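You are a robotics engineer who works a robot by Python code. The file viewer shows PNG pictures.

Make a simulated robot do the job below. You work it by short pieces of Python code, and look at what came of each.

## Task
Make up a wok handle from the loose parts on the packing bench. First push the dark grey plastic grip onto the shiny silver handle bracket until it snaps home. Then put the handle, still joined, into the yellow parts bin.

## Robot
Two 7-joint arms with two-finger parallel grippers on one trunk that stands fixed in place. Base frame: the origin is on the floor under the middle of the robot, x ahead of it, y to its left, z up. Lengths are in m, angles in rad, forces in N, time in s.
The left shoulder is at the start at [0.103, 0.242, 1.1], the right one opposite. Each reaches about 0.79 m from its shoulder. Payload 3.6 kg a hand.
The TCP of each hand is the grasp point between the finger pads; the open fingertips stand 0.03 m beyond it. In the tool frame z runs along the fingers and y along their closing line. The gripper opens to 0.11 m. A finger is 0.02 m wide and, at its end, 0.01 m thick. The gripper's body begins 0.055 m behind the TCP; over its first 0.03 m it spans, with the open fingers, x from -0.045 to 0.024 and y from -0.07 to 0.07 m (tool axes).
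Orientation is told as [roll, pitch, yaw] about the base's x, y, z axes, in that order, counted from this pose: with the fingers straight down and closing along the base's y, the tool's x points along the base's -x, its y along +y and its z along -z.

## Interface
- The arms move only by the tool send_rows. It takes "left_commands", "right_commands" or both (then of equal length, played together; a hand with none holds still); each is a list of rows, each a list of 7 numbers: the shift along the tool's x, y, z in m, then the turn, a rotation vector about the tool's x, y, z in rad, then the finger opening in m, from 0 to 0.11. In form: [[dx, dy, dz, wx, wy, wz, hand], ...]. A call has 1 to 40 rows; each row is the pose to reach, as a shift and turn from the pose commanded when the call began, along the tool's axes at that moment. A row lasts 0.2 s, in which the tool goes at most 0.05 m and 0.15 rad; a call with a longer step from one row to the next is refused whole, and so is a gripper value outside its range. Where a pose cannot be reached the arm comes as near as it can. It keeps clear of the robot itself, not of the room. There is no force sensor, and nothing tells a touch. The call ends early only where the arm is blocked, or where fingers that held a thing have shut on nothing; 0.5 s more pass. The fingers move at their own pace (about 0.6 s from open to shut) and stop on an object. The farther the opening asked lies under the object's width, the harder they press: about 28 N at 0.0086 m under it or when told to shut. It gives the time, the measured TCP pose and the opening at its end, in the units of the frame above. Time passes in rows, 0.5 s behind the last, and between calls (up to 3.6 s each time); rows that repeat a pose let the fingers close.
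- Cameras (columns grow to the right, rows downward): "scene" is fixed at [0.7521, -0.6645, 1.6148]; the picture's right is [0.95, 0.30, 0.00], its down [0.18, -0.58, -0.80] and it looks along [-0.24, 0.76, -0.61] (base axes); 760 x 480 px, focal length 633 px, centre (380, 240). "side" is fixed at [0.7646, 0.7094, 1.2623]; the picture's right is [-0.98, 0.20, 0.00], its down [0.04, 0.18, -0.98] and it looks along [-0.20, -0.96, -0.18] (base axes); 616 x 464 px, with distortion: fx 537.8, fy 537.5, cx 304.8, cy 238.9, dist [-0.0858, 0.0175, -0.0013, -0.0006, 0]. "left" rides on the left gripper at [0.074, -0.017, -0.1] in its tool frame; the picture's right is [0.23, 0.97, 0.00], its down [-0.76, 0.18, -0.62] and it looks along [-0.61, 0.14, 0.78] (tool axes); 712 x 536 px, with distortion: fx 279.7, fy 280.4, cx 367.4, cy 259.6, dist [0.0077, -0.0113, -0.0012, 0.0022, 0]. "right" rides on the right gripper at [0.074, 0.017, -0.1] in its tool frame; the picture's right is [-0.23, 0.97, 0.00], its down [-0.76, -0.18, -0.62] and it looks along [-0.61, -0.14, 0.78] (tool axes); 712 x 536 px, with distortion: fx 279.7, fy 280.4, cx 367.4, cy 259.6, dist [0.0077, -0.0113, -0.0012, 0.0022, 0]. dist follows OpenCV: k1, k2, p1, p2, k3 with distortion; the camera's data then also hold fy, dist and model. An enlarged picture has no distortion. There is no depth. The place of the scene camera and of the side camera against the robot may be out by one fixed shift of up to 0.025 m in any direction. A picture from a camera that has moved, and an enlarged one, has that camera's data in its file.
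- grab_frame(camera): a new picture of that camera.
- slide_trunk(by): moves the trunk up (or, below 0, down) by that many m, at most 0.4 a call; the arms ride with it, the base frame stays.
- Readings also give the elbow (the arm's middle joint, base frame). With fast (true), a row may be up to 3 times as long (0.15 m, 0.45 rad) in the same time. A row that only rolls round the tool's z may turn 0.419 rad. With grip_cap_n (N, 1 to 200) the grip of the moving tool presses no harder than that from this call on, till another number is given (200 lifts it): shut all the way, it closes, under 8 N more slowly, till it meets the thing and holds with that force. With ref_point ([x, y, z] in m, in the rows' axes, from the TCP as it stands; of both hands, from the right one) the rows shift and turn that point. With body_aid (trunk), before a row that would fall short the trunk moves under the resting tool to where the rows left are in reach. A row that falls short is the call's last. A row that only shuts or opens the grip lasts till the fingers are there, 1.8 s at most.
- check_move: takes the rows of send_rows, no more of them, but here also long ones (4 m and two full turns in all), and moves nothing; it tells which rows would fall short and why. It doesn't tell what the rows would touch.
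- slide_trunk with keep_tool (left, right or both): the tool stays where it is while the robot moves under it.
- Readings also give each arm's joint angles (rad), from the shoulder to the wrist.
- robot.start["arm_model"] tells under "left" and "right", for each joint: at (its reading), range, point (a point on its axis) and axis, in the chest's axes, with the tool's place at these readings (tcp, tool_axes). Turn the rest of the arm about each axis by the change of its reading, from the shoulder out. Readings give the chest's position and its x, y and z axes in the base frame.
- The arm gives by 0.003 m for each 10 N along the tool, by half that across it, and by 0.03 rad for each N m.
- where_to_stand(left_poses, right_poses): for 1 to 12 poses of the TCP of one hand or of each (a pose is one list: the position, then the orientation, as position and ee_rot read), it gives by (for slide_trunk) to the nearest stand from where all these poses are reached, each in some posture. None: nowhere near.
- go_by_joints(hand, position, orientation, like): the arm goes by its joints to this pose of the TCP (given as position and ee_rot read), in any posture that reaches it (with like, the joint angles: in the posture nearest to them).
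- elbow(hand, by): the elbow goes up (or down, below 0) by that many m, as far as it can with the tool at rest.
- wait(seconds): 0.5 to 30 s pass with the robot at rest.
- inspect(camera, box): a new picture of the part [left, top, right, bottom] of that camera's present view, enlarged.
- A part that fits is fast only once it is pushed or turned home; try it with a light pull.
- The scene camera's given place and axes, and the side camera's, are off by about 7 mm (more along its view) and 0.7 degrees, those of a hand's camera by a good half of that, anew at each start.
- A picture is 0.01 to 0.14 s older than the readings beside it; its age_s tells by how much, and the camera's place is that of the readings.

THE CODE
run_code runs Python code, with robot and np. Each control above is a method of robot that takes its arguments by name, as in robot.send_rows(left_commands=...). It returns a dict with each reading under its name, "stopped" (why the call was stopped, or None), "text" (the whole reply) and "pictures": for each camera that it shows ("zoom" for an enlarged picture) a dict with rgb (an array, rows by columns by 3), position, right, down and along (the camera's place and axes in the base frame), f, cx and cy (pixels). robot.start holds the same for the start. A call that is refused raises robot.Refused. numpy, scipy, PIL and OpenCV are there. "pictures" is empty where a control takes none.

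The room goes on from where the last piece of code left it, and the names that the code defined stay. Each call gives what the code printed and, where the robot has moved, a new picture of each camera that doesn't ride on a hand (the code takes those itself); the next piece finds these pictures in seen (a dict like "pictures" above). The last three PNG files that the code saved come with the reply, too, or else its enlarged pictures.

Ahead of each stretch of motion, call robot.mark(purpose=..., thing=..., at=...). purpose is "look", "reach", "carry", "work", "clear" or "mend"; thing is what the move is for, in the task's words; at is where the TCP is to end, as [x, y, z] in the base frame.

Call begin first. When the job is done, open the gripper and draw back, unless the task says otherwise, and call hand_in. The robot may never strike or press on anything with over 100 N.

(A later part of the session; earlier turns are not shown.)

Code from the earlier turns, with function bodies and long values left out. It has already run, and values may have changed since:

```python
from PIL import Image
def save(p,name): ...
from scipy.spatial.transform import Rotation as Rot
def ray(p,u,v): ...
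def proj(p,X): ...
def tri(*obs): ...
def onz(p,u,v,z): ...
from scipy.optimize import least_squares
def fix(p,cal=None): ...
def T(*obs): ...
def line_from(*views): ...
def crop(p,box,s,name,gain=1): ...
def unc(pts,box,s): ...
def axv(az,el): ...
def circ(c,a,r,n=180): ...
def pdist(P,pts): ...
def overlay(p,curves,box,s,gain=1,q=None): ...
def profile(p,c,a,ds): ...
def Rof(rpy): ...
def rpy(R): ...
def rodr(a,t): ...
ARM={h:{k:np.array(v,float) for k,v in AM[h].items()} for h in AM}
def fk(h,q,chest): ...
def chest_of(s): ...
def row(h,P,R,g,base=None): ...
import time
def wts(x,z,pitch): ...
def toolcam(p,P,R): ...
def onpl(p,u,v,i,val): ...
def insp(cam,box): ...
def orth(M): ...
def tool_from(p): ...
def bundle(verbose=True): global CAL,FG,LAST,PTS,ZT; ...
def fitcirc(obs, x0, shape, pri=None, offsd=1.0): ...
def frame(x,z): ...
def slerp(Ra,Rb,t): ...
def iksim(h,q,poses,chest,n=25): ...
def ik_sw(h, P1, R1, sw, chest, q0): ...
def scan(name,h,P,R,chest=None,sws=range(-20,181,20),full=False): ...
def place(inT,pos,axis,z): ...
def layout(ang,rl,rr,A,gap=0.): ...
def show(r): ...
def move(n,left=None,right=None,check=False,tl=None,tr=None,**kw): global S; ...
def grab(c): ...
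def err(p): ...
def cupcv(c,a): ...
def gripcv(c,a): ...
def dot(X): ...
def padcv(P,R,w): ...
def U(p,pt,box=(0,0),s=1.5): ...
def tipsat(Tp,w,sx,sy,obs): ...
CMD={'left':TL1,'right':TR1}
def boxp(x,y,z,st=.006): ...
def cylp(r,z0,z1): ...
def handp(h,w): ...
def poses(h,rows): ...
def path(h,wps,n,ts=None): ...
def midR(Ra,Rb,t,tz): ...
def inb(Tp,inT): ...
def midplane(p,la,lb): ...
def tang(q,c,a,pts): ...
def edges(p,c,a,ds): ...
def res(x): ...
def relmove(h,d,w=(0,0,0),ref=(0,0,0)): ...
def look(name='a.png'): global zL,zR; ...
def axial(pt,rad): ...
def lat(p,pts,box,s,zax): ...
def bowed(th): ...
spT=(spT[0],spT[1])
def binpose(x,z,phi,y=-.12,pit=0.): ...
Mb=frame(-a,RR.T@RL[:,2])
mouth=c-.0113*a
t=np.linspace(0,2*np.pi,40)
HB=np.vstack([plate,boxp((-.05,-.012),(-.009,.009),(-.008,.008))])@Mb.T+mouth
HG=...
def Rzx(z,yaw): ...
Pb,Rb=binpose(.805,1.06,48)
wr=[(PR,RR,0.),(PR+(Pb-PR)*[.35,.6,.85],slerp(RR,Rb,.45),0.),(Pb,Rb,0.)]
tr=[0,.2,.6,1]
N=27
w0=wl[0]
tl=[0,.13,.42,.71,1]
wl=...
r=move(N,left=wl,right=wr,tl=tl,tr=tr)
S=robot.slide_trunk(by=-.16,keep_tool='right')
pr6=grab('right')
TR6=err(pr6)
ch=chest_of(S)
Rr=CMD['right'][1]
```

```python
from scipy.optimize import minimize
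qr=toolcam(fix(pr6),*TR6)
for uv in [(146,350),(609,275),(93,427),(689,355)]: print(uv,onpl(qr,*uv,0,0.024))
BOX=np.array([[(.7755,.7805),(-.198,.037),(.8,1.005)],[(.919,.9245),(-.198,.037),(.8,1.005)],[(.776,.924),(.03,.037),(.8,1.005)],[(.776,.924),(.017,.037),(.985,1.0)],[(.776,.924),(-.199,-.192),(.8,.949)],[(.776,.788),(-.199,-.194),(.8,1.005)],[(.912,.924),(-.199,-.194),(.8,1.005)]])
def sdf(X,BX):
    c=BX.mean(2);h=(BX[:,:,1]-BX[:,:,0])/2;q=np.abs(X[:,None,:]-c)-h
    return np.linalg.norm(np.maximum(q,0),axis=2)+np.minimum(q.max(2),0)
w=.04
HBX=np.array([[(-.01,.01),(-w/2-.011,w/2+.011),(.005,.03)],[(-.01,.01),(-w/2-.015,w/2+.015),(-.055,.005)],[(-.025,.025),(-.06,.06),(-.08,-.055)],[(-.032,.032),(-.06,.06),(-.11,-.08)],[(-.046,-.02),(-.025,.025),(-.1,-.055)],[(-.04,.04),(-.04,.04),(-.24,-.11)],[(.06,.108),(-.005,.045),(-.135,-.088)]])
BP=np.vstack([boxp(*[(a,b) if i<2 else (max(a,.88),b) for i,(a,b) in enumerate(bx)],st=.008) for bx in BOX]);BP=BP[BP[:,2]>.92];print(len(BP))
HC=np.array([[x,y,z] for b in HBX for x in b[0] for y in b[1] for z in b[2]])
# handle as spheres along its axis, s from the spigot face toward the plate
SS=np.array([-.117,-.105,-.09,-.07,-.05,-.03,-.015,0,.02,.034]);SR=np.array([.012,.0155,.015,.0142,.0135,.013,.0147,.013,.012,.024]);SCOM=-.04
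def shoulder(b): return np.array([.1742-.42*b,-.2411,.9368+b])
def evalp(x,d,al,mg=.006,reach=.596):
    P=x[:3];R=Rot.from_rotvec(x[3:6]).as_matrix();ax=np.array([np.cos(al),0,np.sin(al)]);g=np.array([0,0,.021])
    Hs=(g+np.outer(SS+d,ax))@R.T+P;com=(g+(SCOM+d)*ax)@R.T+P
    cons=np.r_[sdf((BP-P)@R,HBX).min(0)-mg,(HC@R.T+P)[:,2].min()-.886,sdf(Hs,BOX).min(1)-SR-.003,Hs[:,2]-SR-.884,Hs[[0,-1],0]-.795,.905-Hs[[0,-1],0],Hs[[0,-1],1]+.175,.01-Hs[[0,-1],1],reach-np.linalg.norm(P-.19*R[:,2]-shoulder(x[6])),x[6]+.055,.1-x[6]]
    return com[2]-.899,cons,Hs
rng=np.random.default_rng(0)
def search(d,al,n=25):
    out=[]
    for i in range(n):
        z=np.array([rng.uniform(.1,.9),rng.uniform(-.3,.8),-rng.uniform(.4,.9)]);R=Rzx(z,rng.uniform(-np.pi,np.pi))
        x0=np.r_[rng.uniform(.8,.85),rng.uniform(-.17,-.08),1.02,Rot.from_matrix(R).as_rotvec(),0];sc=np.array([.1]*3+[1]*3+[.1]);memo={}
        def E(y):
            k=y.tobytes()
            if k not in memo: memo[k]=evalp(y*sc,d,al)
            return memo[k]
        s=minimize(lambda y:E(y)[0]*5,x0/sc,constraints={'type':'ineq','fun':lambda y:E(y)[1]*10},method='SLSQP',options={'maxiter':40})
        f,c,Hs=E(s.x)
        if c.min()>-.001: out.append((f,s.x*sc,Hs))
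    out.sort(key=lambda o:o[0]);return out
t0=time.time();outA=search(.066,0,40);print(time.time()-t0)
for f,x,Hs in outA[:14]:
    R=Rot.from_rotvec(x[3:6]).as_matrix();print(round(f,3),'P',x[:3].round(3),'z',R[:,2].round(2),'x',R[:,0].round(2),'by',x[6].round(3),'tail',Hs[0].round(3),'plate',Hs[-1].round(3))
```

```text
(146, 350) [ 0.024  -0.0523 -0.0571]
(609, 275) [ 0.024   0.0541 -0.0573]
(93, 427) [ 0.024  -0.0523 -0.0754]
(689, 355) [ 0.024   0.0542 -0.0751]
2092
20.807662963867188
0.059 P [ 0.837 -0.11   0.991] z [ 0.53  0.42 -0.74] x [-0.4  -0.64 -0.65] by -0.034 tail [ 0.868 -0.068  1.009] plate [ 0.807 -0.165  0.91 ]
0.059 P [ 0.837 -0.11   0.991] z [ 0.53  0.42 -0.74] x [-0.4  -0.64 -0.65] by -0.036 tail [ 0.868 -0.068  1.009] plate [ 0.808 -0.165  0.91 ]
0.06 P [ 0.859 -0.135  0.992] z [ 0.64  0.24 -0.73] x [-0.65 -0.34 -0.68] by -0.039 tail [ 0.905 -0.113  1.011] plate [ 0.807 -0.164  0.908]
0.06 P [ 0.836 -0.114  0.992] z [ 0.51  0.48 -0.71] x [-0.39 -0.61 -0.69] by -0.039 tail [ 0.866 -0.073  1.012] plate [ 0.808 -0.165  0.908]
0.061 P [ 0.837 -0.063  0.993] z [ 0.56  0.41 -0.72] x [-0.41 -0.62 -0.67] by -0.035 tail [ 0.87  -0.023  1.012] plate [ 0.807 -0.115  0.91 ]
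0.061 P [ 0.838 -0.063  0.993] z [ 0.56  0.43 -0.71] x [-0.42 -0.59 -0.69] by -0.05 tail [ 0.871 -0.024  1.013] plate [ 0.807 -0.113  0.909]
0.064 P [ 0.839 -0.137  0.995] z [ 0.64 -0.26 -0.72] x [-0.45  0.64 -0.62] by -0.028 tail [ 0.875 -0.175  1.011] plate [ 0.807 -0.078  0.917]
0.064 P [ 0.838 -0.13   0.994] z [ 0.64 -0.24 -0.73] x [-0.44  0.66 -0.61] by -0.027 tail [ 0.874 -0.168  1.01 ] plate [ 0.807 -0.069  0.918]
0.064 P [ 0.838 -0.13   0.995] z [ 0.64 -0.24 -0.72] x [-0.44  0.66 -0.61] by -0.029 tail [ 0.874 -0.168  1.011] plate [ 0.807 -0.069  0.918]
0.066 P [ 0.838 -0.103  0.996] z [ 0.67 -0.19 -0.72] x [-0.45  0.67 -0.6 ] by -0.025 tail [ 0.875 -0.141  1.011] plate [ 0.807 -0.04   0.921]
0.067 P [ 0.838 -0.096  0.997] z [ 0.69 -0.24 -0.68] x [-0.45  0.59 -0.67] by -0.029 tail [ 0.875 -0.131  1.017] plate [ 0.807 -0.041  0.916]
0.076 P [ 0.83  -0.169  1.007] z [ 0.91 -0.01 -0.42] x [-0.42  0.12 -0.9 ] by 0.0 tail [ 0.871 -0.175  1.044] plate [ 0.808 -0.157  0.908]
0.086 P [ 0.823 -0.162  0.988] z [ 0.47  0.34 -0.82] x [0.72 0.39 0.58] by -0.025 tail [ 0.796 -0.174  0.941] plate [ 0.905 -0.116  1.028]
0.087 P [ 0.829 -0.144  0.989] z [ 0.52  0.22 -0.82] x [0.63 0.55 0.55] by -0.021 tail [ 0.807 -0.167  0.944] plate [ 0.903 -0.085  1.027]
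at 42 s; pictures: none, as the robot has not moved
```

```python
HBX[2,1]=(-.056,.056);HBX[3,1]=(-.058,.058)
RES={}
for d,al in ((.112,0),(.112,30),(.112,50),(.112,70)):
    o=search(d,np.radians(al),18);RES[(d,al)]=o;print(d,al)
    for f,x,Hs in o[:4]:
        R=Rot.from_rotvec(x[3:6]).as_matrix();print('  ',round(f,3),'P',x[:3].round(3),'z',R[:,2].round(2),'x',R[:,0].round(2),'by',x[6].round(3),'tail',Hs[0].round(3),'plate',Hs[-1].round(3))
```

```text
0.112 0
   0.045 P [ 0.839 -0.161  0.995] z [ 0.62 -0.22 -0.75] x [-0.31  0.82 -0.49] by -0.024 tail [ 0.854 -0.169  0.982] plate [ 0.808 -0.046  0.908]
   0.045 P [ 0.84  -0.166  0.996] z [ 0.62 -0.22 -0.76] x [-0.31  0.81 -0.49] by -0.024 tail [ 0.855 -0.175  0.982] plate [ 0.808 -0.052  0.908]
   0.046 P [ 0.839 -0.152  0.996] z [ 0.63 -0.22 -0.75] x [-0.31  0.81 -0.49] by -0.021 tail [ 0.854 -0.161  0.983] plate [ 0.807 -0.038  0.908]
   0.048 P [ 0.839 -0.05   0.999] z [ 0.62  0.32 -0.72] x [-0.17 -0.84 -0.52] by -0.026 tail [ 0.852 -0.039  0.987] plate [ 0.827 -0.165  0.908]
0.112 30
   0.039 P [ 0.857 -0.163  0.98 ] z [ 0.54  0.6  -0.58] x [-0.8   0.59 -0.13] by -0.055 tail [ 0.871 -0.155  0.97 ] plate [ 0.807 -0.032  0.908]
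   0.043 P [ 0.841 -0.166  0.993] z [ 0.6 -0.  -0.8] x [-0.1   0.99 -0.07] by -0.018 tail [ 0.853 -0.17   0.978] plate [ 0.885 -0.04   0.908]
   0.044 P [ 0.841 -0.149  0.994] z [ 0.61  0.   -0.79] x [-0.12  0.99 -0.09] by -0.021 tail [ 0.853 -0.153  0.979] plate [ 0.884 -0.024  0.908]
   0.044 P [ 0.841 -0.14   0.994] z [ 0.62  0.   -0.79] x [-0.12  0.99 -0.1 ] by -0.02 tail [ 0.853 -0.145  0.98 ] plate [ 0.884 -0.016  0.908]
0.112 50
   0.041 P [ 0.83  -0.176  0.985] z [ 0.44  0.63 -0.64] x [-0.78  0.62  0.08] by -0.055 tail [ 0.84  -0.167  0.974] plate [ 0.815 -0.034  0.908]
   0.044 P [ 0.872 -0.173  0.985] z [ 0.58  0.71 -0.39] x [-0.81  0.51 -0.27] by -0.045 tail [ 0.884 -0.162  0.979] plate [ 0.873 -0.03   0.908]
   0.046 P [ 0.836 -0.152  0.998] z [ 0.56  0.25 -0.79] x [-0.19  0.97  0.17] by -0.019 tail [ 0.846 -0.151  0.984] plate [ 0.892 -0.028  0.908]
   0.046 P [ 0.836 -0.155  0.998] z [ 0.56  0.25 -0.79] x [-0.2   0.97  0.16] by -0.018 tail [ 0.847 -0.154  0.984] plate [ 0.892 -0.031  0.908]
0.112 70
   0.04 P [ 0.857 -0.158  0.978] z [ 0.49  0.77 -0.41] x [-0.86  0.49 -0.12] by -0.055 tail [ 0.867 -0.147  0.972] plate [ 0.892 -0.012  0.908]
   0.042 P [ 0.845 -0.178  0.976] z [ 0.39  0.91 -0.14] x [-0.38  0.03 -0.92] by -0.055 tail [ 0.852 -0.163  0.975] plate [ 0.888 -0.033  0.908]
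   0.051 P [ 0.832 -0.156  1.005] z [ 0.51  0.49 -0.71] x [-0.41  0.86  0.3 ] by -0.028 tail [ 0.841 -0.15   0.993] plate [ 0.892 -0.036  0.908]
   0.051 P [ 0.835 -0.16   1.006] z [ 0.52  0.5  -0.69] x [-0.5   0.84  0.23] by -0.03 tail [ 0.844 -0.153  0.995] plate [ 0.892 -0.039  0.908]
at 42 s; pictures: none, as the robot has not moved
```

```python
zs7=insp('scene',[430,200,640,410]);zd9=insp('side',[130,175,290,320])
def boxcv(b,P,R):
    C=np.array([[x,y,z] for x in b[0] for y in b[1] for z in b[2]])@R.T+P
    return [C[[0,1,3,2,0]],C[[4,5,7,6,4]]]+[C[[i,i+4]] for i in range(4)]
cv=sum([boxcv(b,*TR6) for b in HBX[[2,3,4,6]]],[])+[HB[:40]@TR6[1].T+TR6[0]]+gripcv(*inb(TR6,spT))
Image.fromarray(overlay(zs7,cv,(120,0,560,480),2.2,1.2)).save('a.png');Image.fromarray(overlay(zd9,cv,(50,30,550,440),2.2,1.2)).save('b.png')
def refine(x0,mg,reach,fixb=None,shift=0.):
    sc=np.array([.1]*3+[1]*3+[.1]);memo={}
    def E(y):
        k=y.tobytes()
        if k not in memo:
            x=y*sc
            if fixb is not None: x[6]=fixb
            memo[k]=evalp(x,.066,0,mg,reach+shift*.93)
        return memo[k]
    s=minimize(lambda y:E(y)[0]*5,x0/sc,constraints={'type':'ineq','fun':lambda y:E(y)[1]*10},method='SLSQP',options={'maxiter':60})
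    f,c,Hs=E(s.x);x=s.x*sc;R=Rot.from_rotvec(x[3:6]).as_matrix();print(mg,reach,fixb,shift,':',round(f,3),c.min().round(4),'P',x[:3].round(3),'z',R[:,2].round(2),'x',R[:,0].round(2),'by',x[6].round(3),'tail',Hs[0].round(3),'plate',Hs[-1].round(3));return x
x0=outA[7][1]
for a_ in((.005,.596,0.,0),(.005,.596,None,0),(.004,.6,None,0),(.005,.596,0.,.02),(.005,.596,0.,.04),(.005,.596,0.,.06),(.005,.596,0.,.08)): refine(x0,*a_)
```

```text
0.005 0.596 0.0 0 : 0.06 -0.0 P [ 0.858 -0.15   0.992] z [ 0.69 -0.13 -0.71] x [-0.65  0.34 -0.69] by -0.027 tail [ 0.905 -0.17   1.012] plate [ 0.807 -0.12   0.908]
0.005 0.596 None 0 : 0.063 -0.0 P [ 0.838 -0.13   0.993] z [ 0.64 -0.22 -0.74] x [-0.44  0.69 -0.58] by -0.027 tail [ 0.873 -0.169  1.007] plate [ 0.807 -0.066  0.919]
0.004 0.6 None 0 : 0.061 -0.0 P [ 0.838 -0.114  0.991] z [ 0.63 -0.21 -0.75] x [-0.43  0.7  -0.56] by -0.024 tail [ 0.873 -0.154  1.004] plate [ 0.807 -0.048  0.919]
0.005 0.596 0.0 0.02 : 0.06 -0.0 P [ 0.842 -0.135  0.99 ] z [ 0.57 -0.27 -0.77] x [-0.47  0.67 -0.58] by -0.027 tail [ 0.878 -0.175  1.003] plate [ 0.808 -0.074  0.916]
0.005 0.596 0.0 0.04 : 0.057 -0.0 P [ 0.848 -0.135  0.987] z [ 0.51 -0.26 -0.82] x [-0.51  0.67 -0.53] by -0.027 tail [ 0.885 -0.175  0.997] plate [ 0.808 -0.073  0.917]
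0.005 0.596 0.0 0.06 : 0.052 -0.0 P [ 0.851 -0.134  0.982] z [ 0.42 -0.27 -0.86] x [-0.53  0.7  -0.48] by -0.027 tail [ 0.887 -0.175  0.988] plate [ 0.807 -0.069  0.916]
0.005 0.596 0.0 0.08 : 0.046 -0.0 P [ 0.853 -0.13   0.975] z [ 0.33 -0.28 -0.9 ] x [-0.53  0.74 -0.42] by -0.027 tail [ 0.887 -0.173  0.978] plate [ 0.808 -0.062  0.914]
at 42 s; pictures: a.png, b.png
```

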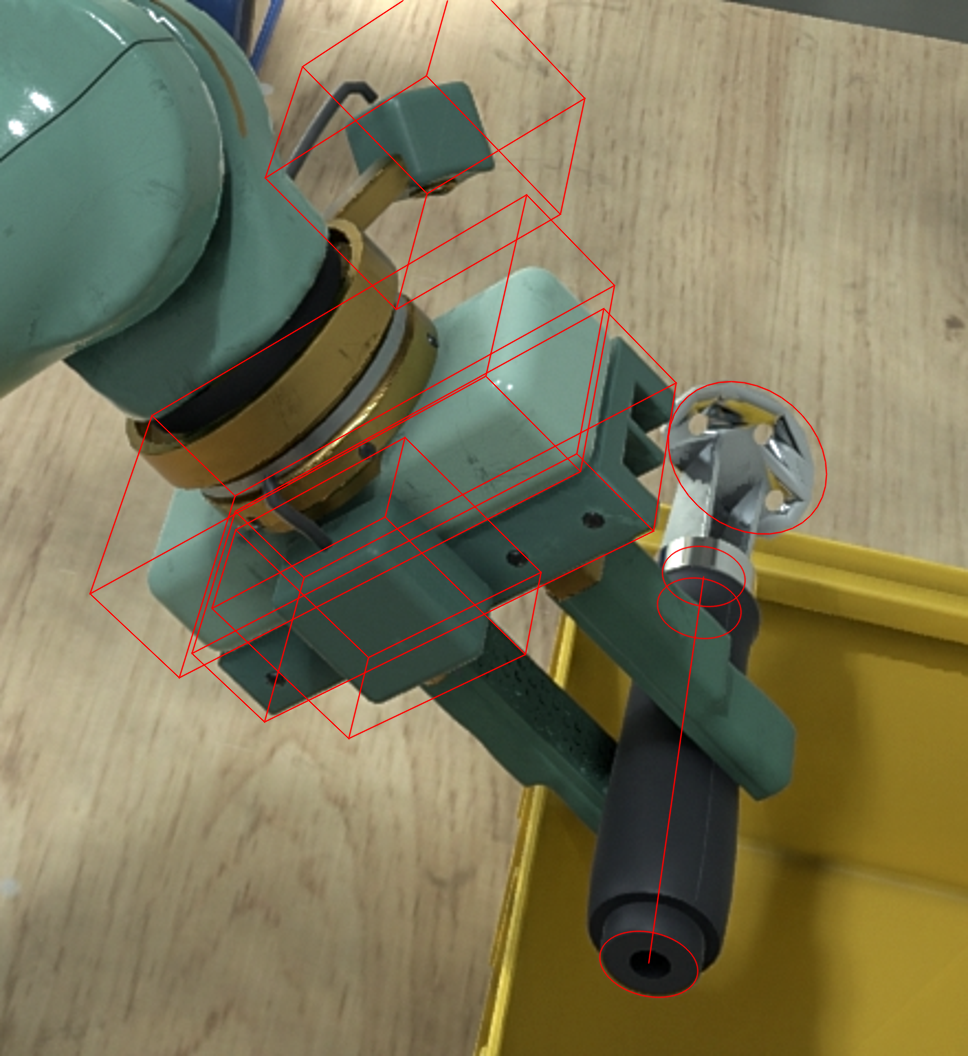

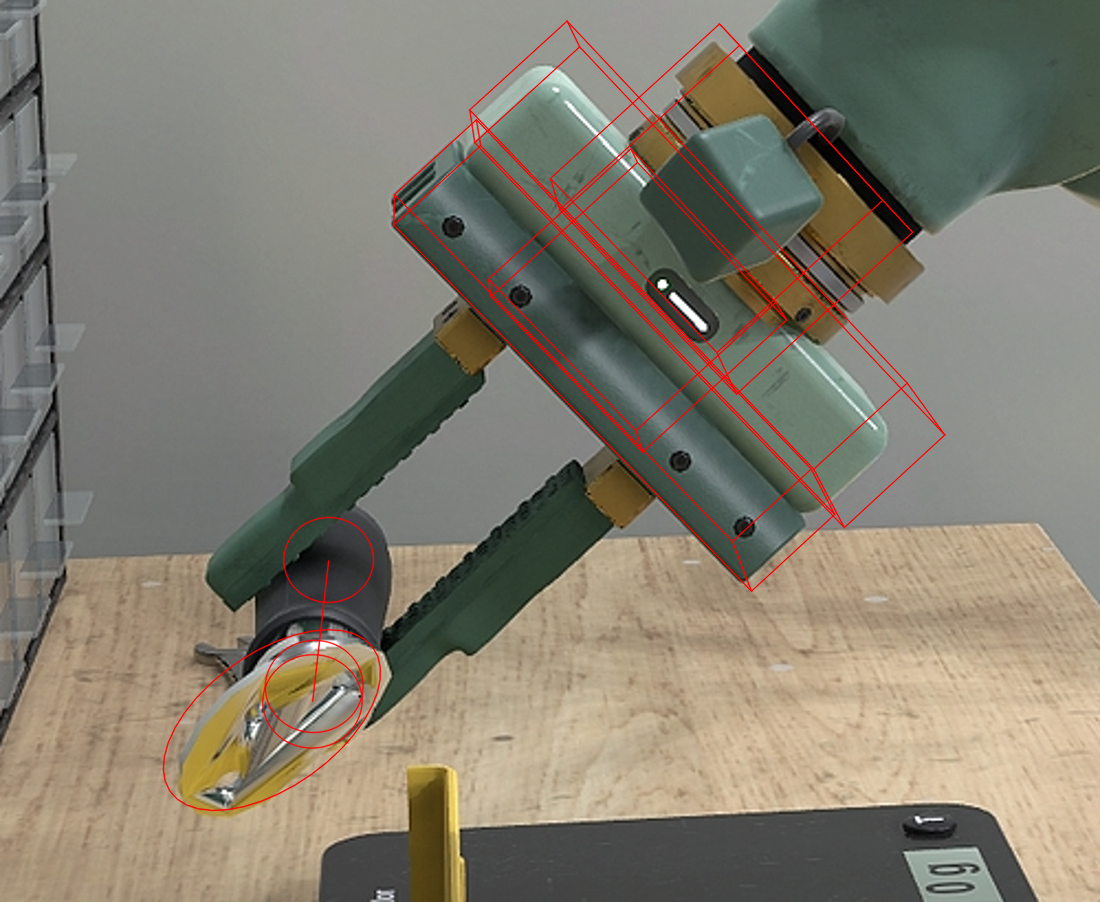

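```python
def bincv(): 
    rim=np.array([[.7764,-.198,1.0045],[.7764,.036,1.0045],[.9241,.036,1.0045],[.9241,-.198,1.0045]])
    fl=np.array([[.7794,-.195,.883],[.7794,.033,.883],[.9211,.033,.883],[.9211,-.195,.883],[.7794,-.195,.883]])
    den=lambda C:np.vstack([np.linspace(C[i],C[i+1],30) for i in range(len(C)-1)])
    return [den(rim),den(fl)]
def vis(p,curves):
    q=fix(p);out=[]
    for C in curves:
        d=(C-q['position']);ok=(d@q['along'])/np.linalg.norm(d,axis=1)>.55;idx=np.where(ok)[0]
        out+=[C[k] for k in np.split(idx,np.where(np.diff(idx)>1)[0]+1) if len(k)>1]
    return out
zr11=insp('right',[60,0,480,315]);zs8=insp('scene',[470,285,690,480])
Image.fromarray(overlay(zr11,vis(zr11,bincv()),(0,0,712,539),1.5)).save('a.png');Image.fromarray(overlay(zs8,bincv(),(150,0,620,480),2)).save('b.png')
plate=np.c_[-.051+.009*np.cos(t),.0238*np.sin(t),-.0075+.0145*np.cos(t)]
HB=np.vstack([plate,boxp((-.045,-.012),(-.009,.009),(-.008,.008))])@Mb.T+mouth
HH=np.vstack([HB[:40],HB[40::5],HG[::2]])
HBX=np.array([[(-.01,.01),(-.031,.031),(.005,.03)],[(-.011,.011),(-.035,.035),(-.055,.005)],[(-.024,.024),(-.054,.054),(-.078,-.055)],[(-.029,.029),(-.055,.055),(-.105,-.078)],[(-.045,-.02),(-.022,.022),(-.1,-.055)],[(-.04,.04),(-.04,.04),(-.24,-.105)],[(.062,.103),(0,.038),(-.128,-.09)]])
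BOX[0,0]=(.7755,.78);BOX[1,0]=(.9205,.9245)
def metrics(P,R):
    X=HH@R.T+P
    return dict(hand=sdf((BP-P)@R,HBX).min(),handle=sdf(X,BOX).min(),low=X[:,2].min(),xmin=X[:,0].min(),xmax=X[:,0].max(),ymin=X[:,1].min(),top=X[:,2].max(),reach=np.linalg.norm(P-.19*R[:,2]-shoulder(0)))
def final(az,x0,ytail=-.14):
    sc=np.array([.1]*3+[1]*3)
    def PRof(y): x=y*sc;return x[:3],Rot.from_rotvec(x[3:]).as_matrix()
    def ineq(y):
        P,R=PRof(y);m=metrics(P,R);return 10*np.r_[sdf((BP-P)@R,HBX).min(0)-.006,m['low']-.885,m['xmin']-.783,.917-m['xmax'],.594-m['reach'],m['ymin']-ytail]
    def eq(y): P,R=PRof(y);m=metrics(P,R);return [np.arctan2(R[1,0],-R[0,0])-np.radians(az),10*(m['low']-.885)]
    s=minimize(lambda y:5*metrics(*PRof(y))['top']+3*metrics(*PRof(y))['xmin'],x0/sc,constraints=[{'type':'ineq','fun':ineq},{'type':'eq','fun':eq}],method='SLSQP',options={'maxiter':80})
    P,R=PRof(s.x);print(az,P.round(4),'z',R[:,2].round(2),'x',R[:,0].round(2),'y',R[:,1].round(2),{k:round(float(v),4) for k,v in metrics(P,R).items()});return P,R
x0=np.r_[.855,-.12,.995,Rot.from_matrix(frame([-.62,.4,-.67],[.69,-.13,-.71])).as_rotvec()]
FIN={az:final(az,x0) for az in (28,33,38,45,55)}
```

```text
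28 [ 0.8599 -0.1111  0.9987] z [ 0.75 -0.22 -0.62] x [-0.55  0.31 -0.78] y [0.36 0.93 0.11] {'hand': 0.006, 'handle': 0.0118, 'low': 0.8885, 'xmin': 0.8019, 'xmax': 0.917, 'ymin': -0.1454, 'top': 1.0397, 'reach': 0.5973}
33 [ 0.8605 -0.1134  0.9997] z [ 0.74 -0.23 -0.63] x [-0.54  0.35 -0.77] y [0.39 0.91 0.13] {'hand': 0.0059, 'handle': 0.0118, 'low': 0.8907, 'xmin': 0.8035, 'xmax': 0.917, 'ymin': -0.1498, 'top': 1.0398, 'reach': 0.5995}
38 [ 0.8609 -0.1151  1.0004] z [ 0.75 -0.22 -0.63] x [-0.53  0.36 -0.77] y [0.39 0.91 0.15] {'hand': 0.0058, 'handle': 0.0119, 'low': 0.8918, 'xmin': 0.8048, 'xmax': 0.917, 'ymin': -0.1521, 'top': 1.0405, 'reach': 0.5981}
45 [ 0.861  -0.1153  1.0003] z [ 0.74 -0.23 -0.64] x [-0.54  0.38 -0.76] y [0.41 0.9  0.15] {'hand': 0.0058, 'handle': 0.0118, 'low': 0.8923, 'xmin': 0.8049, 'xmax': 0.917, 'ymin': -0.1533, 'top': 1.0398, 'reach': 0.6012}
55 [ 0.8612 -0.1158  1.0004] z [ 0.74 -0.23 -0.64] x [-0.53  0.39 -0.75] y [0.42 0.89 0.16] {'hand': 0.0058, 'handle': 0.0117, 'low': 0.8927, 'xmin': 0.8053, 'xmax': 0.917, 'ymin': -0.1543, 'top': 1.0397, 'reach': 0.6017}
at 42 s; pictures: a.png, b.png
```

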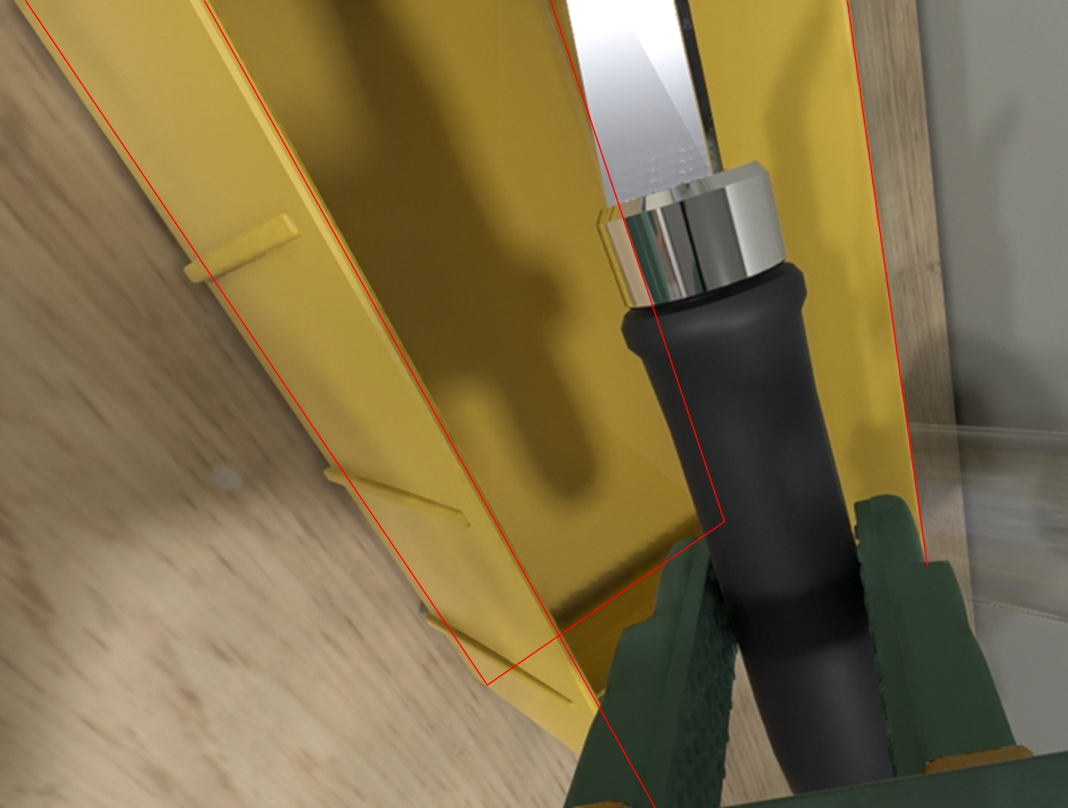

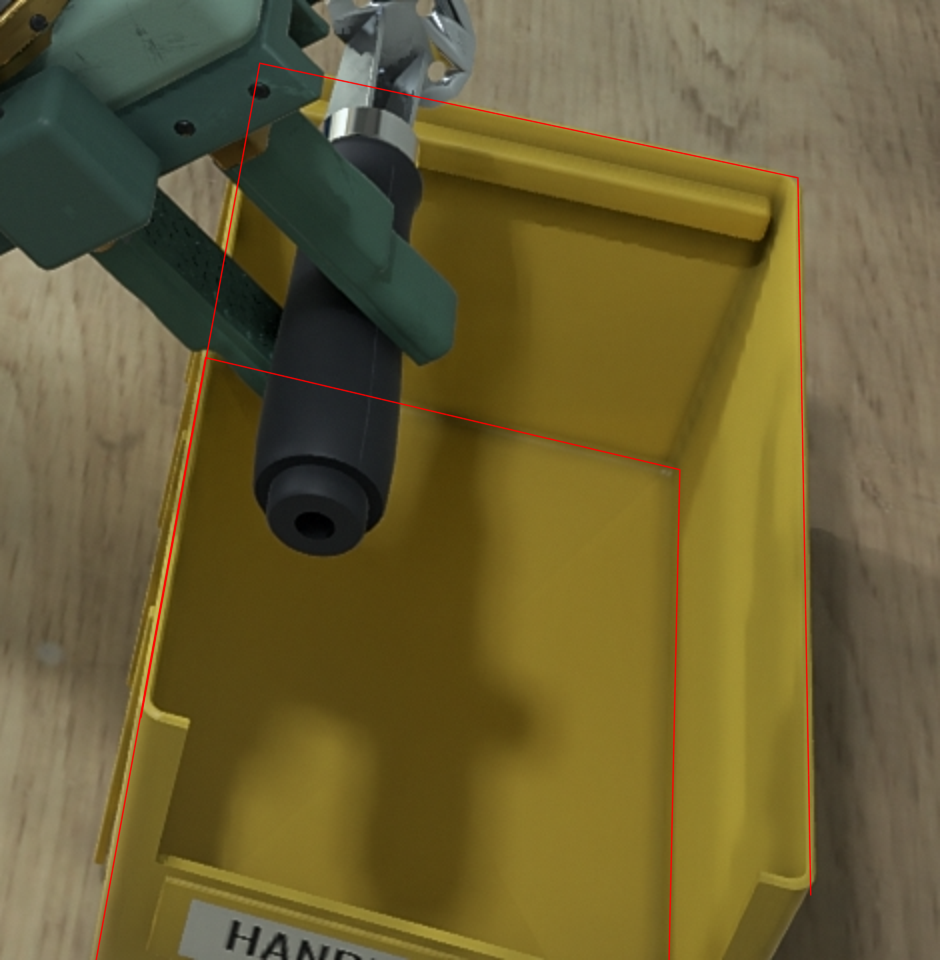

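```python
RIM=BP[(BP[:,2]>.975)&(BP[:,0]<.79)]
def lean(az,ga_,ro,dx,ymin=-.165,low=.885):
    x=axv(np.pi-np.radians(az),-np.radians(ga_));R=frame(x,[0,0,-1])@Rot.from_euler('x',np.radians(ro)).as_matrix();X=HH@R.T
    return np.array([.783+dx-X[:,0].min(),ymin-X[:,1].min(),low-X[:,2].min()]),R
best={}
for az in (20,25,30,35,40,50,60):
    got=[]
    for ga_ in np.arange(38,58,1.):
        for ro in np.arange(-50,51,2.):
            for dx in (0,.003,.006,.01,.015):
                P,R=lean(az,ga_,ro,dx)
                if np.linalg.norm(P-.19*R[:,2]-shoulder(0))>.596: continue
                h=sdf((RIM-P)@R,HBX).min()
                if h>.005: got.append((h-dx*.3,ga_,ro,dx))
        if got: break
    if got:
        _,ga_,ro,dx=max(got);P,R=lean(az,ga_,ro,dx);best[az]=(az,ga_,ro,dx);print(az,ga_,ro,dx,P.round(3),'z',R[:,2].round(2),'y',R[:,1].round(2),{k:round(float(v),4) for k,v in metrics(P,R).items()},sdf((RIM-P)@R,HBX).min(0).round(3))
```

```text
20 41.0 -14.0 0 [ 0.859 -0.138  0.986] z [ 0.68  0.01 -0.73] y [0.18 0.97 0.18] {'hand': 0.0082, 'handle': -0.0015, 'low': 0.885, 'xmin': 0.783, 'xmax': 0.9232, 'ymin': -0.165, 'top': 1.0186, 'reach': 0.5957} [0.069 0.029 0.008 0.009 0.059 0.034 0.02 ]
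25 41.0 -18.0 0.006 [ 0.862 -0.135  0.985] z [ 0.7   0.02 -0.72] y [0.22 0.95 0.23] {'hand': 0.005, 'handle': -0.0018, 'low': 0.885, 'xmin': 0.789, 'xmax': 0.9253, 'ymin': -0.165, 'top': 1.0178, 'reach': 0.5948} [0.073 0.029 0.005 0.005 0.057 0.03  0.016]
30 47.0 -6.0 0 [ 0.845 -0.128  0.993] z [ 0.68 -0.27 -0.68] y [0.43 0.9  0.07] {'hand': 0.005, 'handle': 0.003, 'low': 0.885, 'xmin': 0.783, 'xmax': 0.9026, 'ymin': -0.165, 'top': 1.0308, 'reach': 0.5951} [0.049 0.014 0.005 0.02  0.048 0.034 0.015]
35 49.0 -6.0 0 [ 0.839 -0.125  0.995] z [ 0.67 -0.34 -0.65] y [0.51 0.86 0.07] {'hand': 0.0059, 'handle': 0.003, 'low': 0.885, 'xmin': 0.783, 'xmax': 0.8935, 'ymin': -0.165, 'top': 1.0339, 'reach': 0.5949} [0.041 0.009 0.006 0.019 0.044 0.032 0.012]
at 42 s; pictures: none, as the robot has not moved
```

```python
for az in (25,30,33,35,38,42):
    for g in np.arange(50,-1,-.5):
        P,R=lean(az,g,-6,-.0035,low=.883);m=metrics(P,R)
        if m['xmax']>.921: break
    print(az,'rests at',g,'top',round(m['top'],3),'com z',round((P+R@(spT[0]-.04*spT[1]))[2],3))
for az in (35,37,39):
  for low in (.885,.887):
    got=[]
    for ga_ in np.arange(42,56,1.):
        for ro in np.arange(-20,10,1.):
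            P,R=lean(az,ga_,ro,0,-.15,low)
            if np.linalg.norm(P-.19*R[:,2]-shoulder(0))>.597: continue
            h=sdf((RIM-P)@R,HBX).min()
            if h>.005: got.append((h,ga_,ro))
        if got: break
    if got:
        _,ga_,ro=max(got);P,R=lean(az,ga_,ro,0,-.15,low);print(az,ga_,ro,P.round(3),{k:round(float(v),4) for k,v in metrics(P,R).items()},sdf((RIM-P)@R,HBX).min(0).round(3))
P,R=lean(35,49,-6,0,-.155);scan('final','right',P,R,chest=chest_of(S),sws=range(40,141,20),full=True)
print(robot.check_move(right_commands=[row('right',P,R,0)])['text'])
```

```text
25 rests at 34.5 top 1.006 com z 0.947
30 rests at 27.5 top 0.99 com z 0.94
33 rests at 21.5 top 0.976 com z 0.934
35 rests at 11.0 top 0.95 com z 0.921
38 rests at -0.5 top 0.93 com z 0.905
42 rests at -0.5 top 0.93 com z 0.905
35 50.0 -6.0 [ 0.838 -0.11   0.995] {'hand': 0.0056, 'handle': 0.003, 'low': 0.885, 'xmin': 0.783, 'xmax': 0.892, 'ymin': -0.15, 'top': 1.0354, 'reach': 0.5968} [0.04  0.009 0.006 0.019 0.044 0.032 0.014]
35 48.0 -9.0 [ 0.84  -0.11   0.995] {'hand': 0.0059, 'handle': 0.003, 'low': 0.887, 'xmin': 0.783, 'xmax': 0.8958, 'ymin': -0.15, 'top': 1.0338, 'reach': 0.5954} [0.043 0.01  0.006 0.021 0.045 0.036 0.016]
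37 50.0 -7.0 [ 0.836 -0.109  0.995] {'hand': 0.0052, 'handle': 0.003, 'low': 0.885, 'xmin': 0.783, 'xmax': 0.8897, 'ymin': -0.15, 'top': 1.0352, 'reach': 0.5969} [0.038 0.007 0.005 0.019 0.042 0.031 0.013]
37 48.0 -10.0 [ 0.839 -0.109  0.995] {'hand': 0.0055, 'handle': 0.003, 'low': 0.887, 'xmin': 0.783, 'xmax': 0.8934, 'ymin': -0.15, 'top': 1.0335, 'reach': 0.595} [0.041 0.009 0.005 0.021 0.044 0.036 0.016]
39 48.0 -11.0 [ 0.837 -0.108  0.995] {'hand': 0.0051, 'handle': 0.003, 'low': 0.887, 'xmin': 0.783, 'xmax': 0.891, 'ymin': -0.15, 'top': 1.0333, 'reach': 0.5946} [0.039 0.007 0.005 0.021 0.042 0.036 0.015]
   40 [ 2.5  -0.17 -2.3   0.45 -1.81  1.44 -2.41] 0.0 0.23 [ 0.45 -0.17  1.06]
   60 [ 2.44 -0.13 -1.97  0.45 -2.19  1.55 -2.45] 0.0 0.27 [ 0.46 -0.17  1.05]
   80 [ 2.36 -0.11 -1.63  0.45 -2.56  1.65 -2.52] 0.0 0.29 [ 0.46 -0.18  1.04]
   100 [ 2.29 -0.12 -1.3   0.45 -2.93  1.73 -2.6 ] 0.0 -0.07 [ 0.47 -0.18  1.02]
   120 [ 2.22 -0.15 -0.97  0.45  3.    1.79 -2.7 ] 0.0 -0.13 [ 0.47 -0.17  1.01]
   140 [ 2.17 -0.2  -0.64  0.45  2.65  1.82 -2.79] 0.0 0.2 [ 0.47 -0.16  1.  ]
final 40:0.23 60:0.27 80:0.29 140:0.20
every row is in reach
at 42 s; pictures: scene, side
```

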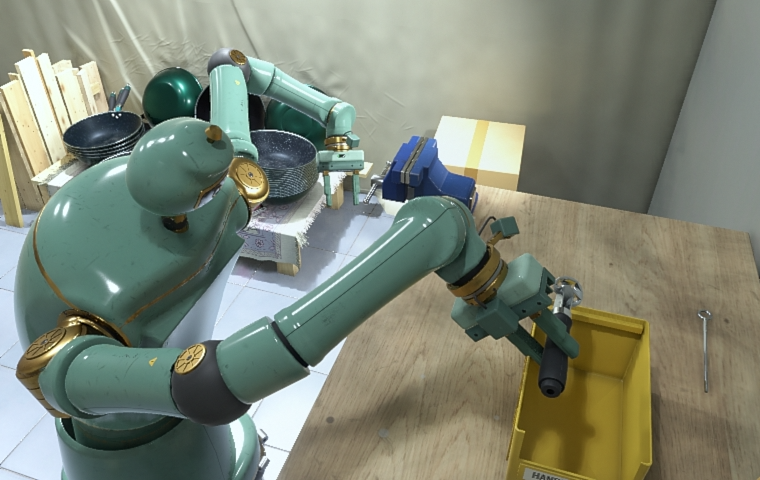

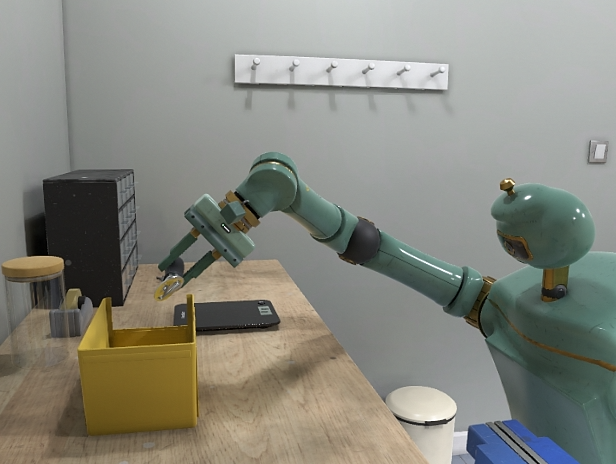

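```python
got=[]
for ga_ in np.arange(44,50,1.):
    for ro in np.arange(-14,2,1.):
        for dx in (0,.002,.004):
            P,R=lean(29,ga_,ro,dx,-.158,.8855)
            if np.linalg.norm(P-.19*R[:,2]-shoulder(0))>.596: continue
            got.append((round(sdf((RIM-P)@R,HBX).min(),4).item(),ga_.item(),ro.item(),dx))
print(sorted(got)[-6:],sorted(g for g in got if g[3]==.002)[-3:])
_,gF,rF,dxF=max(g for g in got if g[3]==.002);PF,RF=lean(29,gF,rF,dxF,-.158,.8855);print(metrics(PF,RF))
PR,RR=CMD['right'];HHs=np.vstack([HB[:40:2],HG[::9]]);RIMs=RIM[(RIM[:,2]>.995)&(RIM[:,1]>-.19)&(RIM[:,1]<.03)]
def mk(v):
    W=[]
    for i,f in enumerate((.3,.65)):
        W.append((PR+(PF-PR)*f+v[6*i:6*i+3]*.1,Rot.from_rotvec(v[6*i+3:6*i+6]).as_matrix()@slerp(RR,RF,f),0.))
    W.append((PF+[v[12]*.1,0,.012],Rot.from_rotvec(v[13:16]).as_matrix()@RF,0.));return W
TS=[0,.33,.7,1]
def cost(v,vb=False):
    ps=poses('right',path('right',mk(v),14,TS));o=[]
    for P,R in ps: o.append([sdf((RIMs-P)@R,HBX).min(),sdf(HHs@R.T+P,BOX).min(),np.linalg.norm(P-.19*R[:,2]-shoulder(0))])
    o=np.array(o)
    if vb: print(o.T.round(3))
    return np.r_[np.maximum(.014-o[:,0],0)*100,np.maximum(.014-o[:,1],0)*100,np.maximum(o[:,2]-.592,0)*200,v[:12]*.8,v[12:]*3]
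s=least_squares(cost,np.r_[.3,0,.1,0,-.1,0,.2,0,.1,0,-.1,0,.05,0,-.05,0],diff_step=None,max_nfev=60);print(s.x.round(2));cost(s.x,True);WIN=mk(s.x)
move(20,right=WIN,tr=TS,check=True)
for f in (0,.25,.5,.75,1): print({k:round(float(v),4) for k,v in metrics(WIN[-1][0]+(PF-WIN[-1][0])*f,slerp(WIN[-1][1],RF,f)).items()})
```

```text
[(0.0055, 49.0, -5.0, 0.004), (0.0056, 48.0, -6.0, 0), (0.006, 49.0, -5.0, 0.002), (0.0061, 49.0, -5.0, 0), (0.0062, 48.0, -5.0, 0), (0.0068, 49.0, -4.0, 0)] [(0.005, 48.0, -6.0, 0.002), (0.0052, 49.0, -6.0, 0.002), (0.006, 49.0, -5.0, 0.002)]
{'hand': np.float64(0.005982104981672421), 'handle': np.float64(0.005000000000000171), 'low': np.float64(0.8855), 'xmin': np.float64(0.7850000000000001), 'xmax': np.float64(0.9023152350060338), 'ymin': np.float64(-0.158), 'top': np.float64(1.0346202533299433), 'reach': np.float64(0.5941336309403018)}
[ 0.03  0.    0.01  0.01 -0.01 -0.03  0.07 -0.01  0.05 -0.01 -0.05 -0.03
  0.04 -0.01 -0.06  0.  ]
[[0.029 0.026 0.024 0.022 0.02  0.017 0.018 0.019 0.02  0.021 0.02  0.016
  0.014 0.013]
 [0.047 0.042 0.034 0.026 0.019 0.014 0.014 0.015 0.015 0.015 0.014 0.014
  0.014 0.014]
 [0.558 0.561 0.565 0.57  0.575 0.578 0.582 0.585 0.587 0.589 0.591 0.592
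  0.592 0.592]]
CHECK every row is in reach {'right_commands': (np.float64(0.006), np.float64(0.097))}
{'hand': 0.0133, 'handle': 0.0135, 'low': 0.8956, 'xmin': 0.7935, 'xmax': 0.9045, 'ymin': -0.1574, 'top': 1.0494, 'reach': 0.5921}
{'hand': 0.0114, 'handle': 0.0114, 'low': 0.893, 'xmin': 0.7914, 'xmax': 0.904, 'ymin': -0.1576, 'top': 1.0457, 'reach': 0.5926}
{'hand': 0.0095, 'handle': 0.0092, 'low': 0.8905, 'xmin': 0.7892, 'xmax': 0.9034, 'ymin': -0.1577, 'top': 1.042, 'reach': 0.5931}
{'hand': 0.0077, 'handle': 0.0071, 'low': 0.888, 'xmin': 0.7871, 'xmax': 0.9029, 'ymin': -0.1579, 'top': 1.0383, 'reach': 0.5936}
{'hand': 0.006, 'handle': 0.005, 'low': 0.8855, 'xmin': 0.785, 'xmax': 0.9023, 'ymin': -0.158, 'top': 1.0346, 'reach': 0.5941}
at 42 s; pictures: scene, side
```

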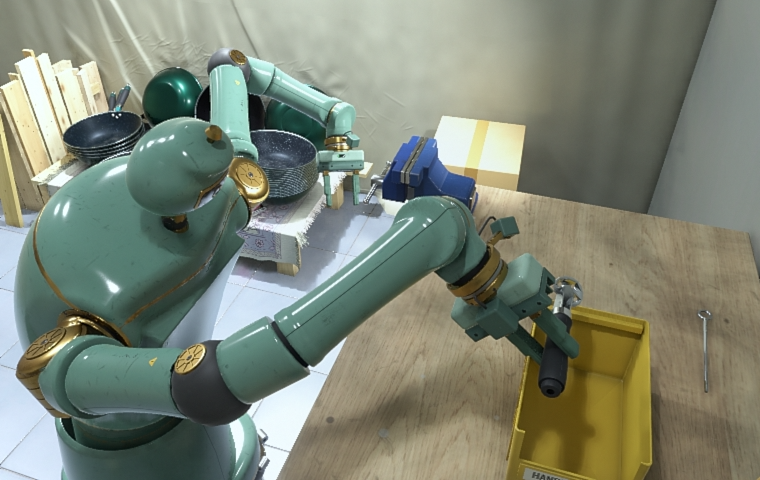

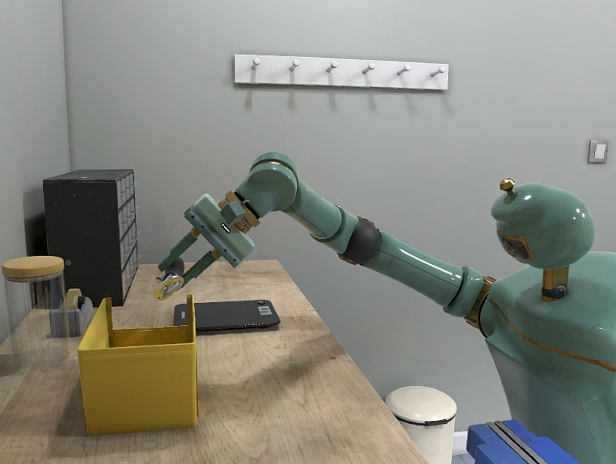

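```python
robot.mark(purpose='carry',thing='the joined wok handle, into the yellow parts bin',at=PF.tolist())
r=move(19,right=WIN,tr=TS)
pr7=grab('right');TR7=err(pr7);Tk=fk('right',S['right_joint angles'],chest_of(S))[:2];print('fk-cmd',(Tk[0]-CMD['right'][0])*1000)
print({k:round(float(v),4) for k,v in metrics(*TR7).items()})
zs9=insp('scene',[480,310,680,460]);zd10=insp('side',[70,245,260,385])
cv=sum([boxcv(b,*TR7) for b in HBX[[2]]],[])+[HB[:40]@TR7[1].T+TR7[0]]+gripcv(*inb(TR7,spT))
Image.fromarray(overlay(zs9,cv,(60,0,660,480),1.8,1.3)).save('a.png');Image.fromarray(overlay(zd10,cv,(0,0,616,462),1.7,1.2)).save('b.png');Image.fromarray(overlay(pr7,vis(pr7,bincv()),(0,0,712,400),1.5)).save('c.png')
```

```text
stopped: None clock 45.9
left [0.2775, 0.5421, 0.7592] [0.112, 0.67, 2.167] w 0.0555 q [1.278, 2.293, -1.522, 1.831, -0.857, 1.415, -2.349] elbow [0.0368, 0.4945, 1.0618]
right [0.8499, -0.1227, 1.0059] [0.119, -0.914, -0.524] w 0.0274 q [2.407, -0.03, -1.752, 0.572, -2.405, 1.506, -2.471] elbow [0.4633, -0.2018, 1.0452]
chest [0.1567, 0.0004, 0.9452] [0.4365, 0.0, 0.8997] [-0.058, 0.705]
right pose-cmd mm [ 0.8592  0.3838 -1.5617] rot [ 0.0011 -0.0013  0.0005]
fk-cmd [ 0.6622  0.3657 -0.1689]
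{'hand': 0.0116, 'handle': 0.0145, 'low': 0.894, 'xmin': 0.7945, 'xmax': 0.9054, 'ymin': -0.157, 'top': 1.0479, 'reach': 0.5922}
at 46 s; pictures: scene, side, a.png, b.png, c.png
```

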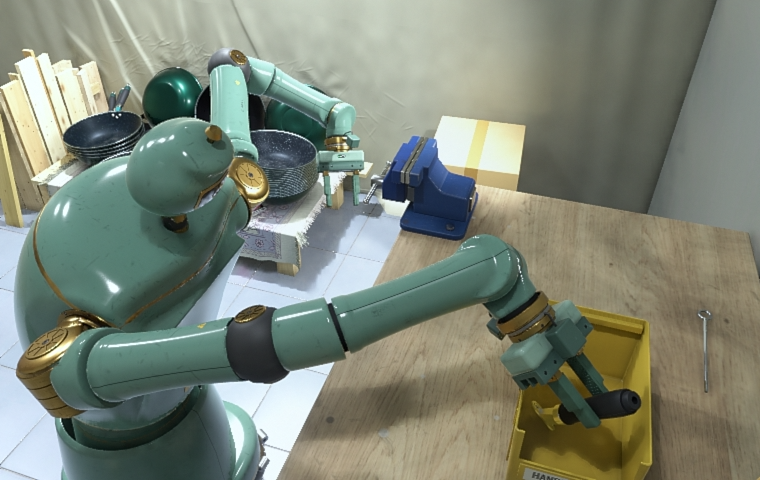

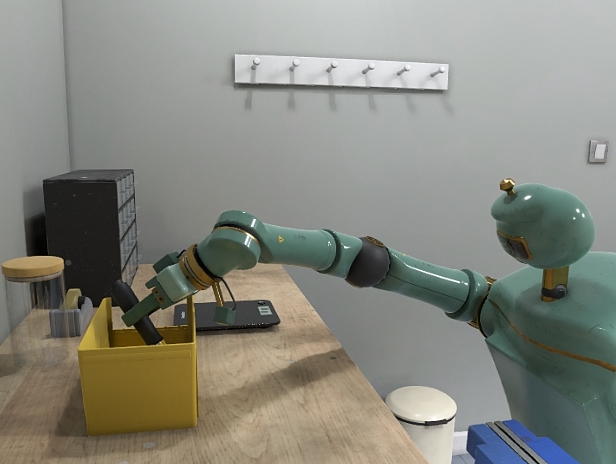

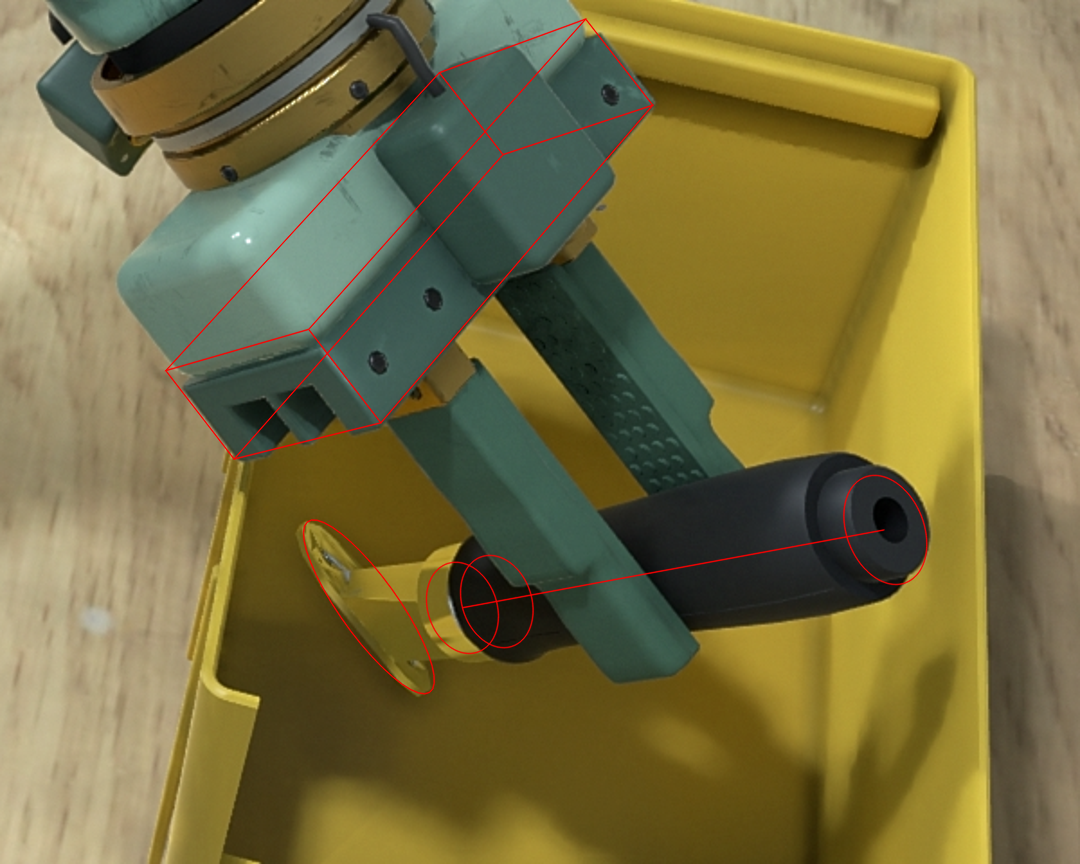

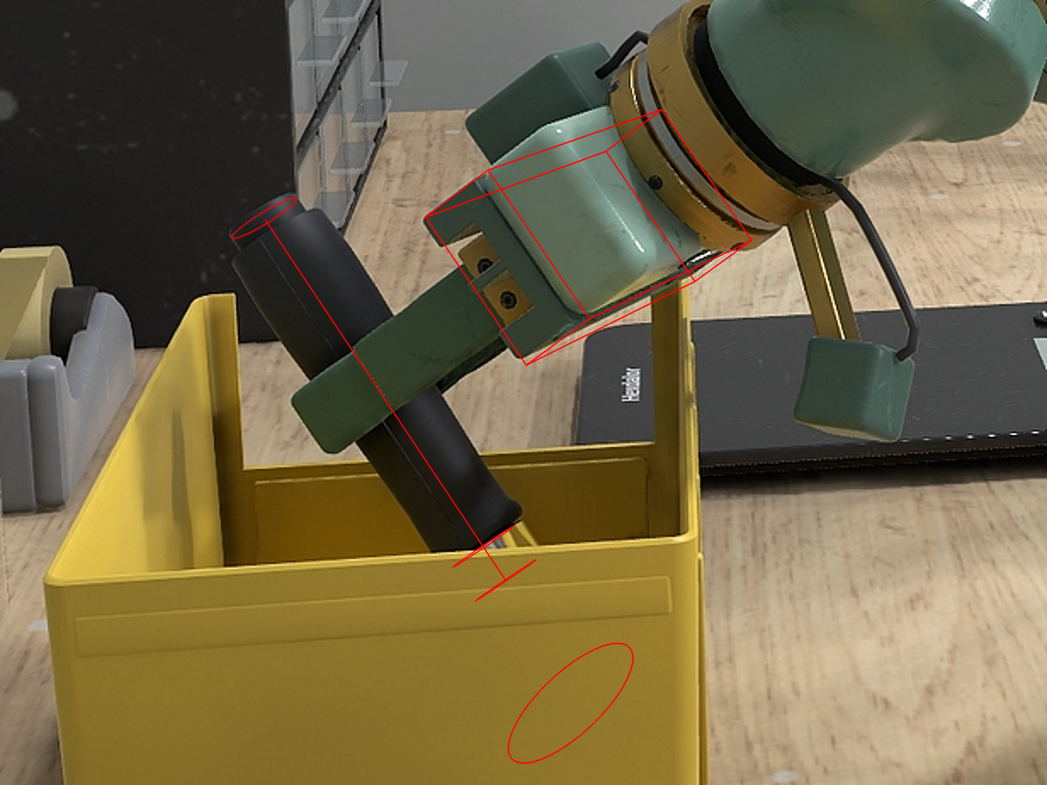

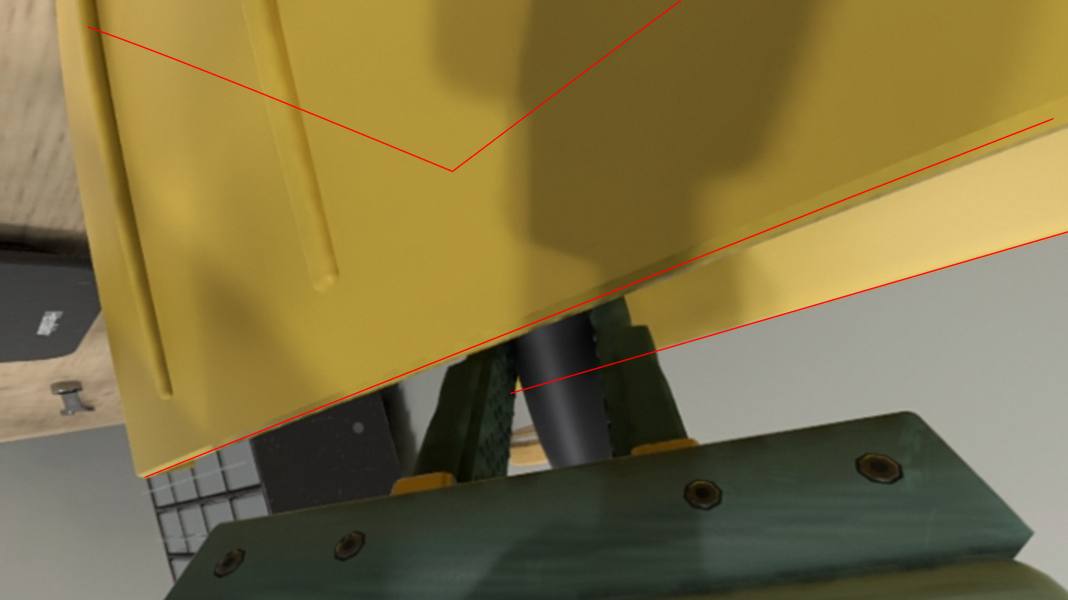

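```python
r=move(6,right=[(PF+[-.0007,0,.0005],RF,0.)])
pr8=grab('right');TR8=err(pr8);print({k:round(float(v),4) for k,v in metrics(*TR8).items()})
zs10=insp('scene',[505,380,605,455]);zd11=insp('side',[70,245,260,385])
Image.fromarray(overlay(zs10,[],(0,0,760,480),1.4,1.6)).save('a.png');save(zd11,'b.png');Image.fromarray(overlay(pr8,vis(pr8,bincv()),(0,0,712,450),1.3)).save('c.png')
```

```text
stopped: None clock 47.5
left [0.2775, 0.5421, 0.7592] [0.112, 0.67, 2.167] w 0.0555 q [1.278, 2.293, -1.522, 1.831, -0.857, 1.415, -2.349] elbow [0.0368, 0.4945, 1.0618]
right [0.8448, -0.1205, 0.9945] [0.094, -0.854, -0.509] w 0.0274 q [2.402, -0.03, -1.752, 0.564, -2.374, 1.552, -2.513] elbow [0.4668, -0.2024, 1.0451]
chest [0.1567, 0.0004, 0.9452] [0.4364, 0.0001, 0.8998] [-0.058, 0.705]
right pose-cmd mm [-0.2096 -0.7134 -0.721 ] rot [ 0.0021 -0.0013  0.    ]
{'hand': 0.0057, 'handle': 0.0042, 'low': 0.8853, 'xmin': 0.7842, 'xmax': 0.9014, 'ymin': -0.1588, 'top': 1.0344, 'reach': 0.5928}
at 48 s; pictures: scene, side, a.png, b.png, c.png
```

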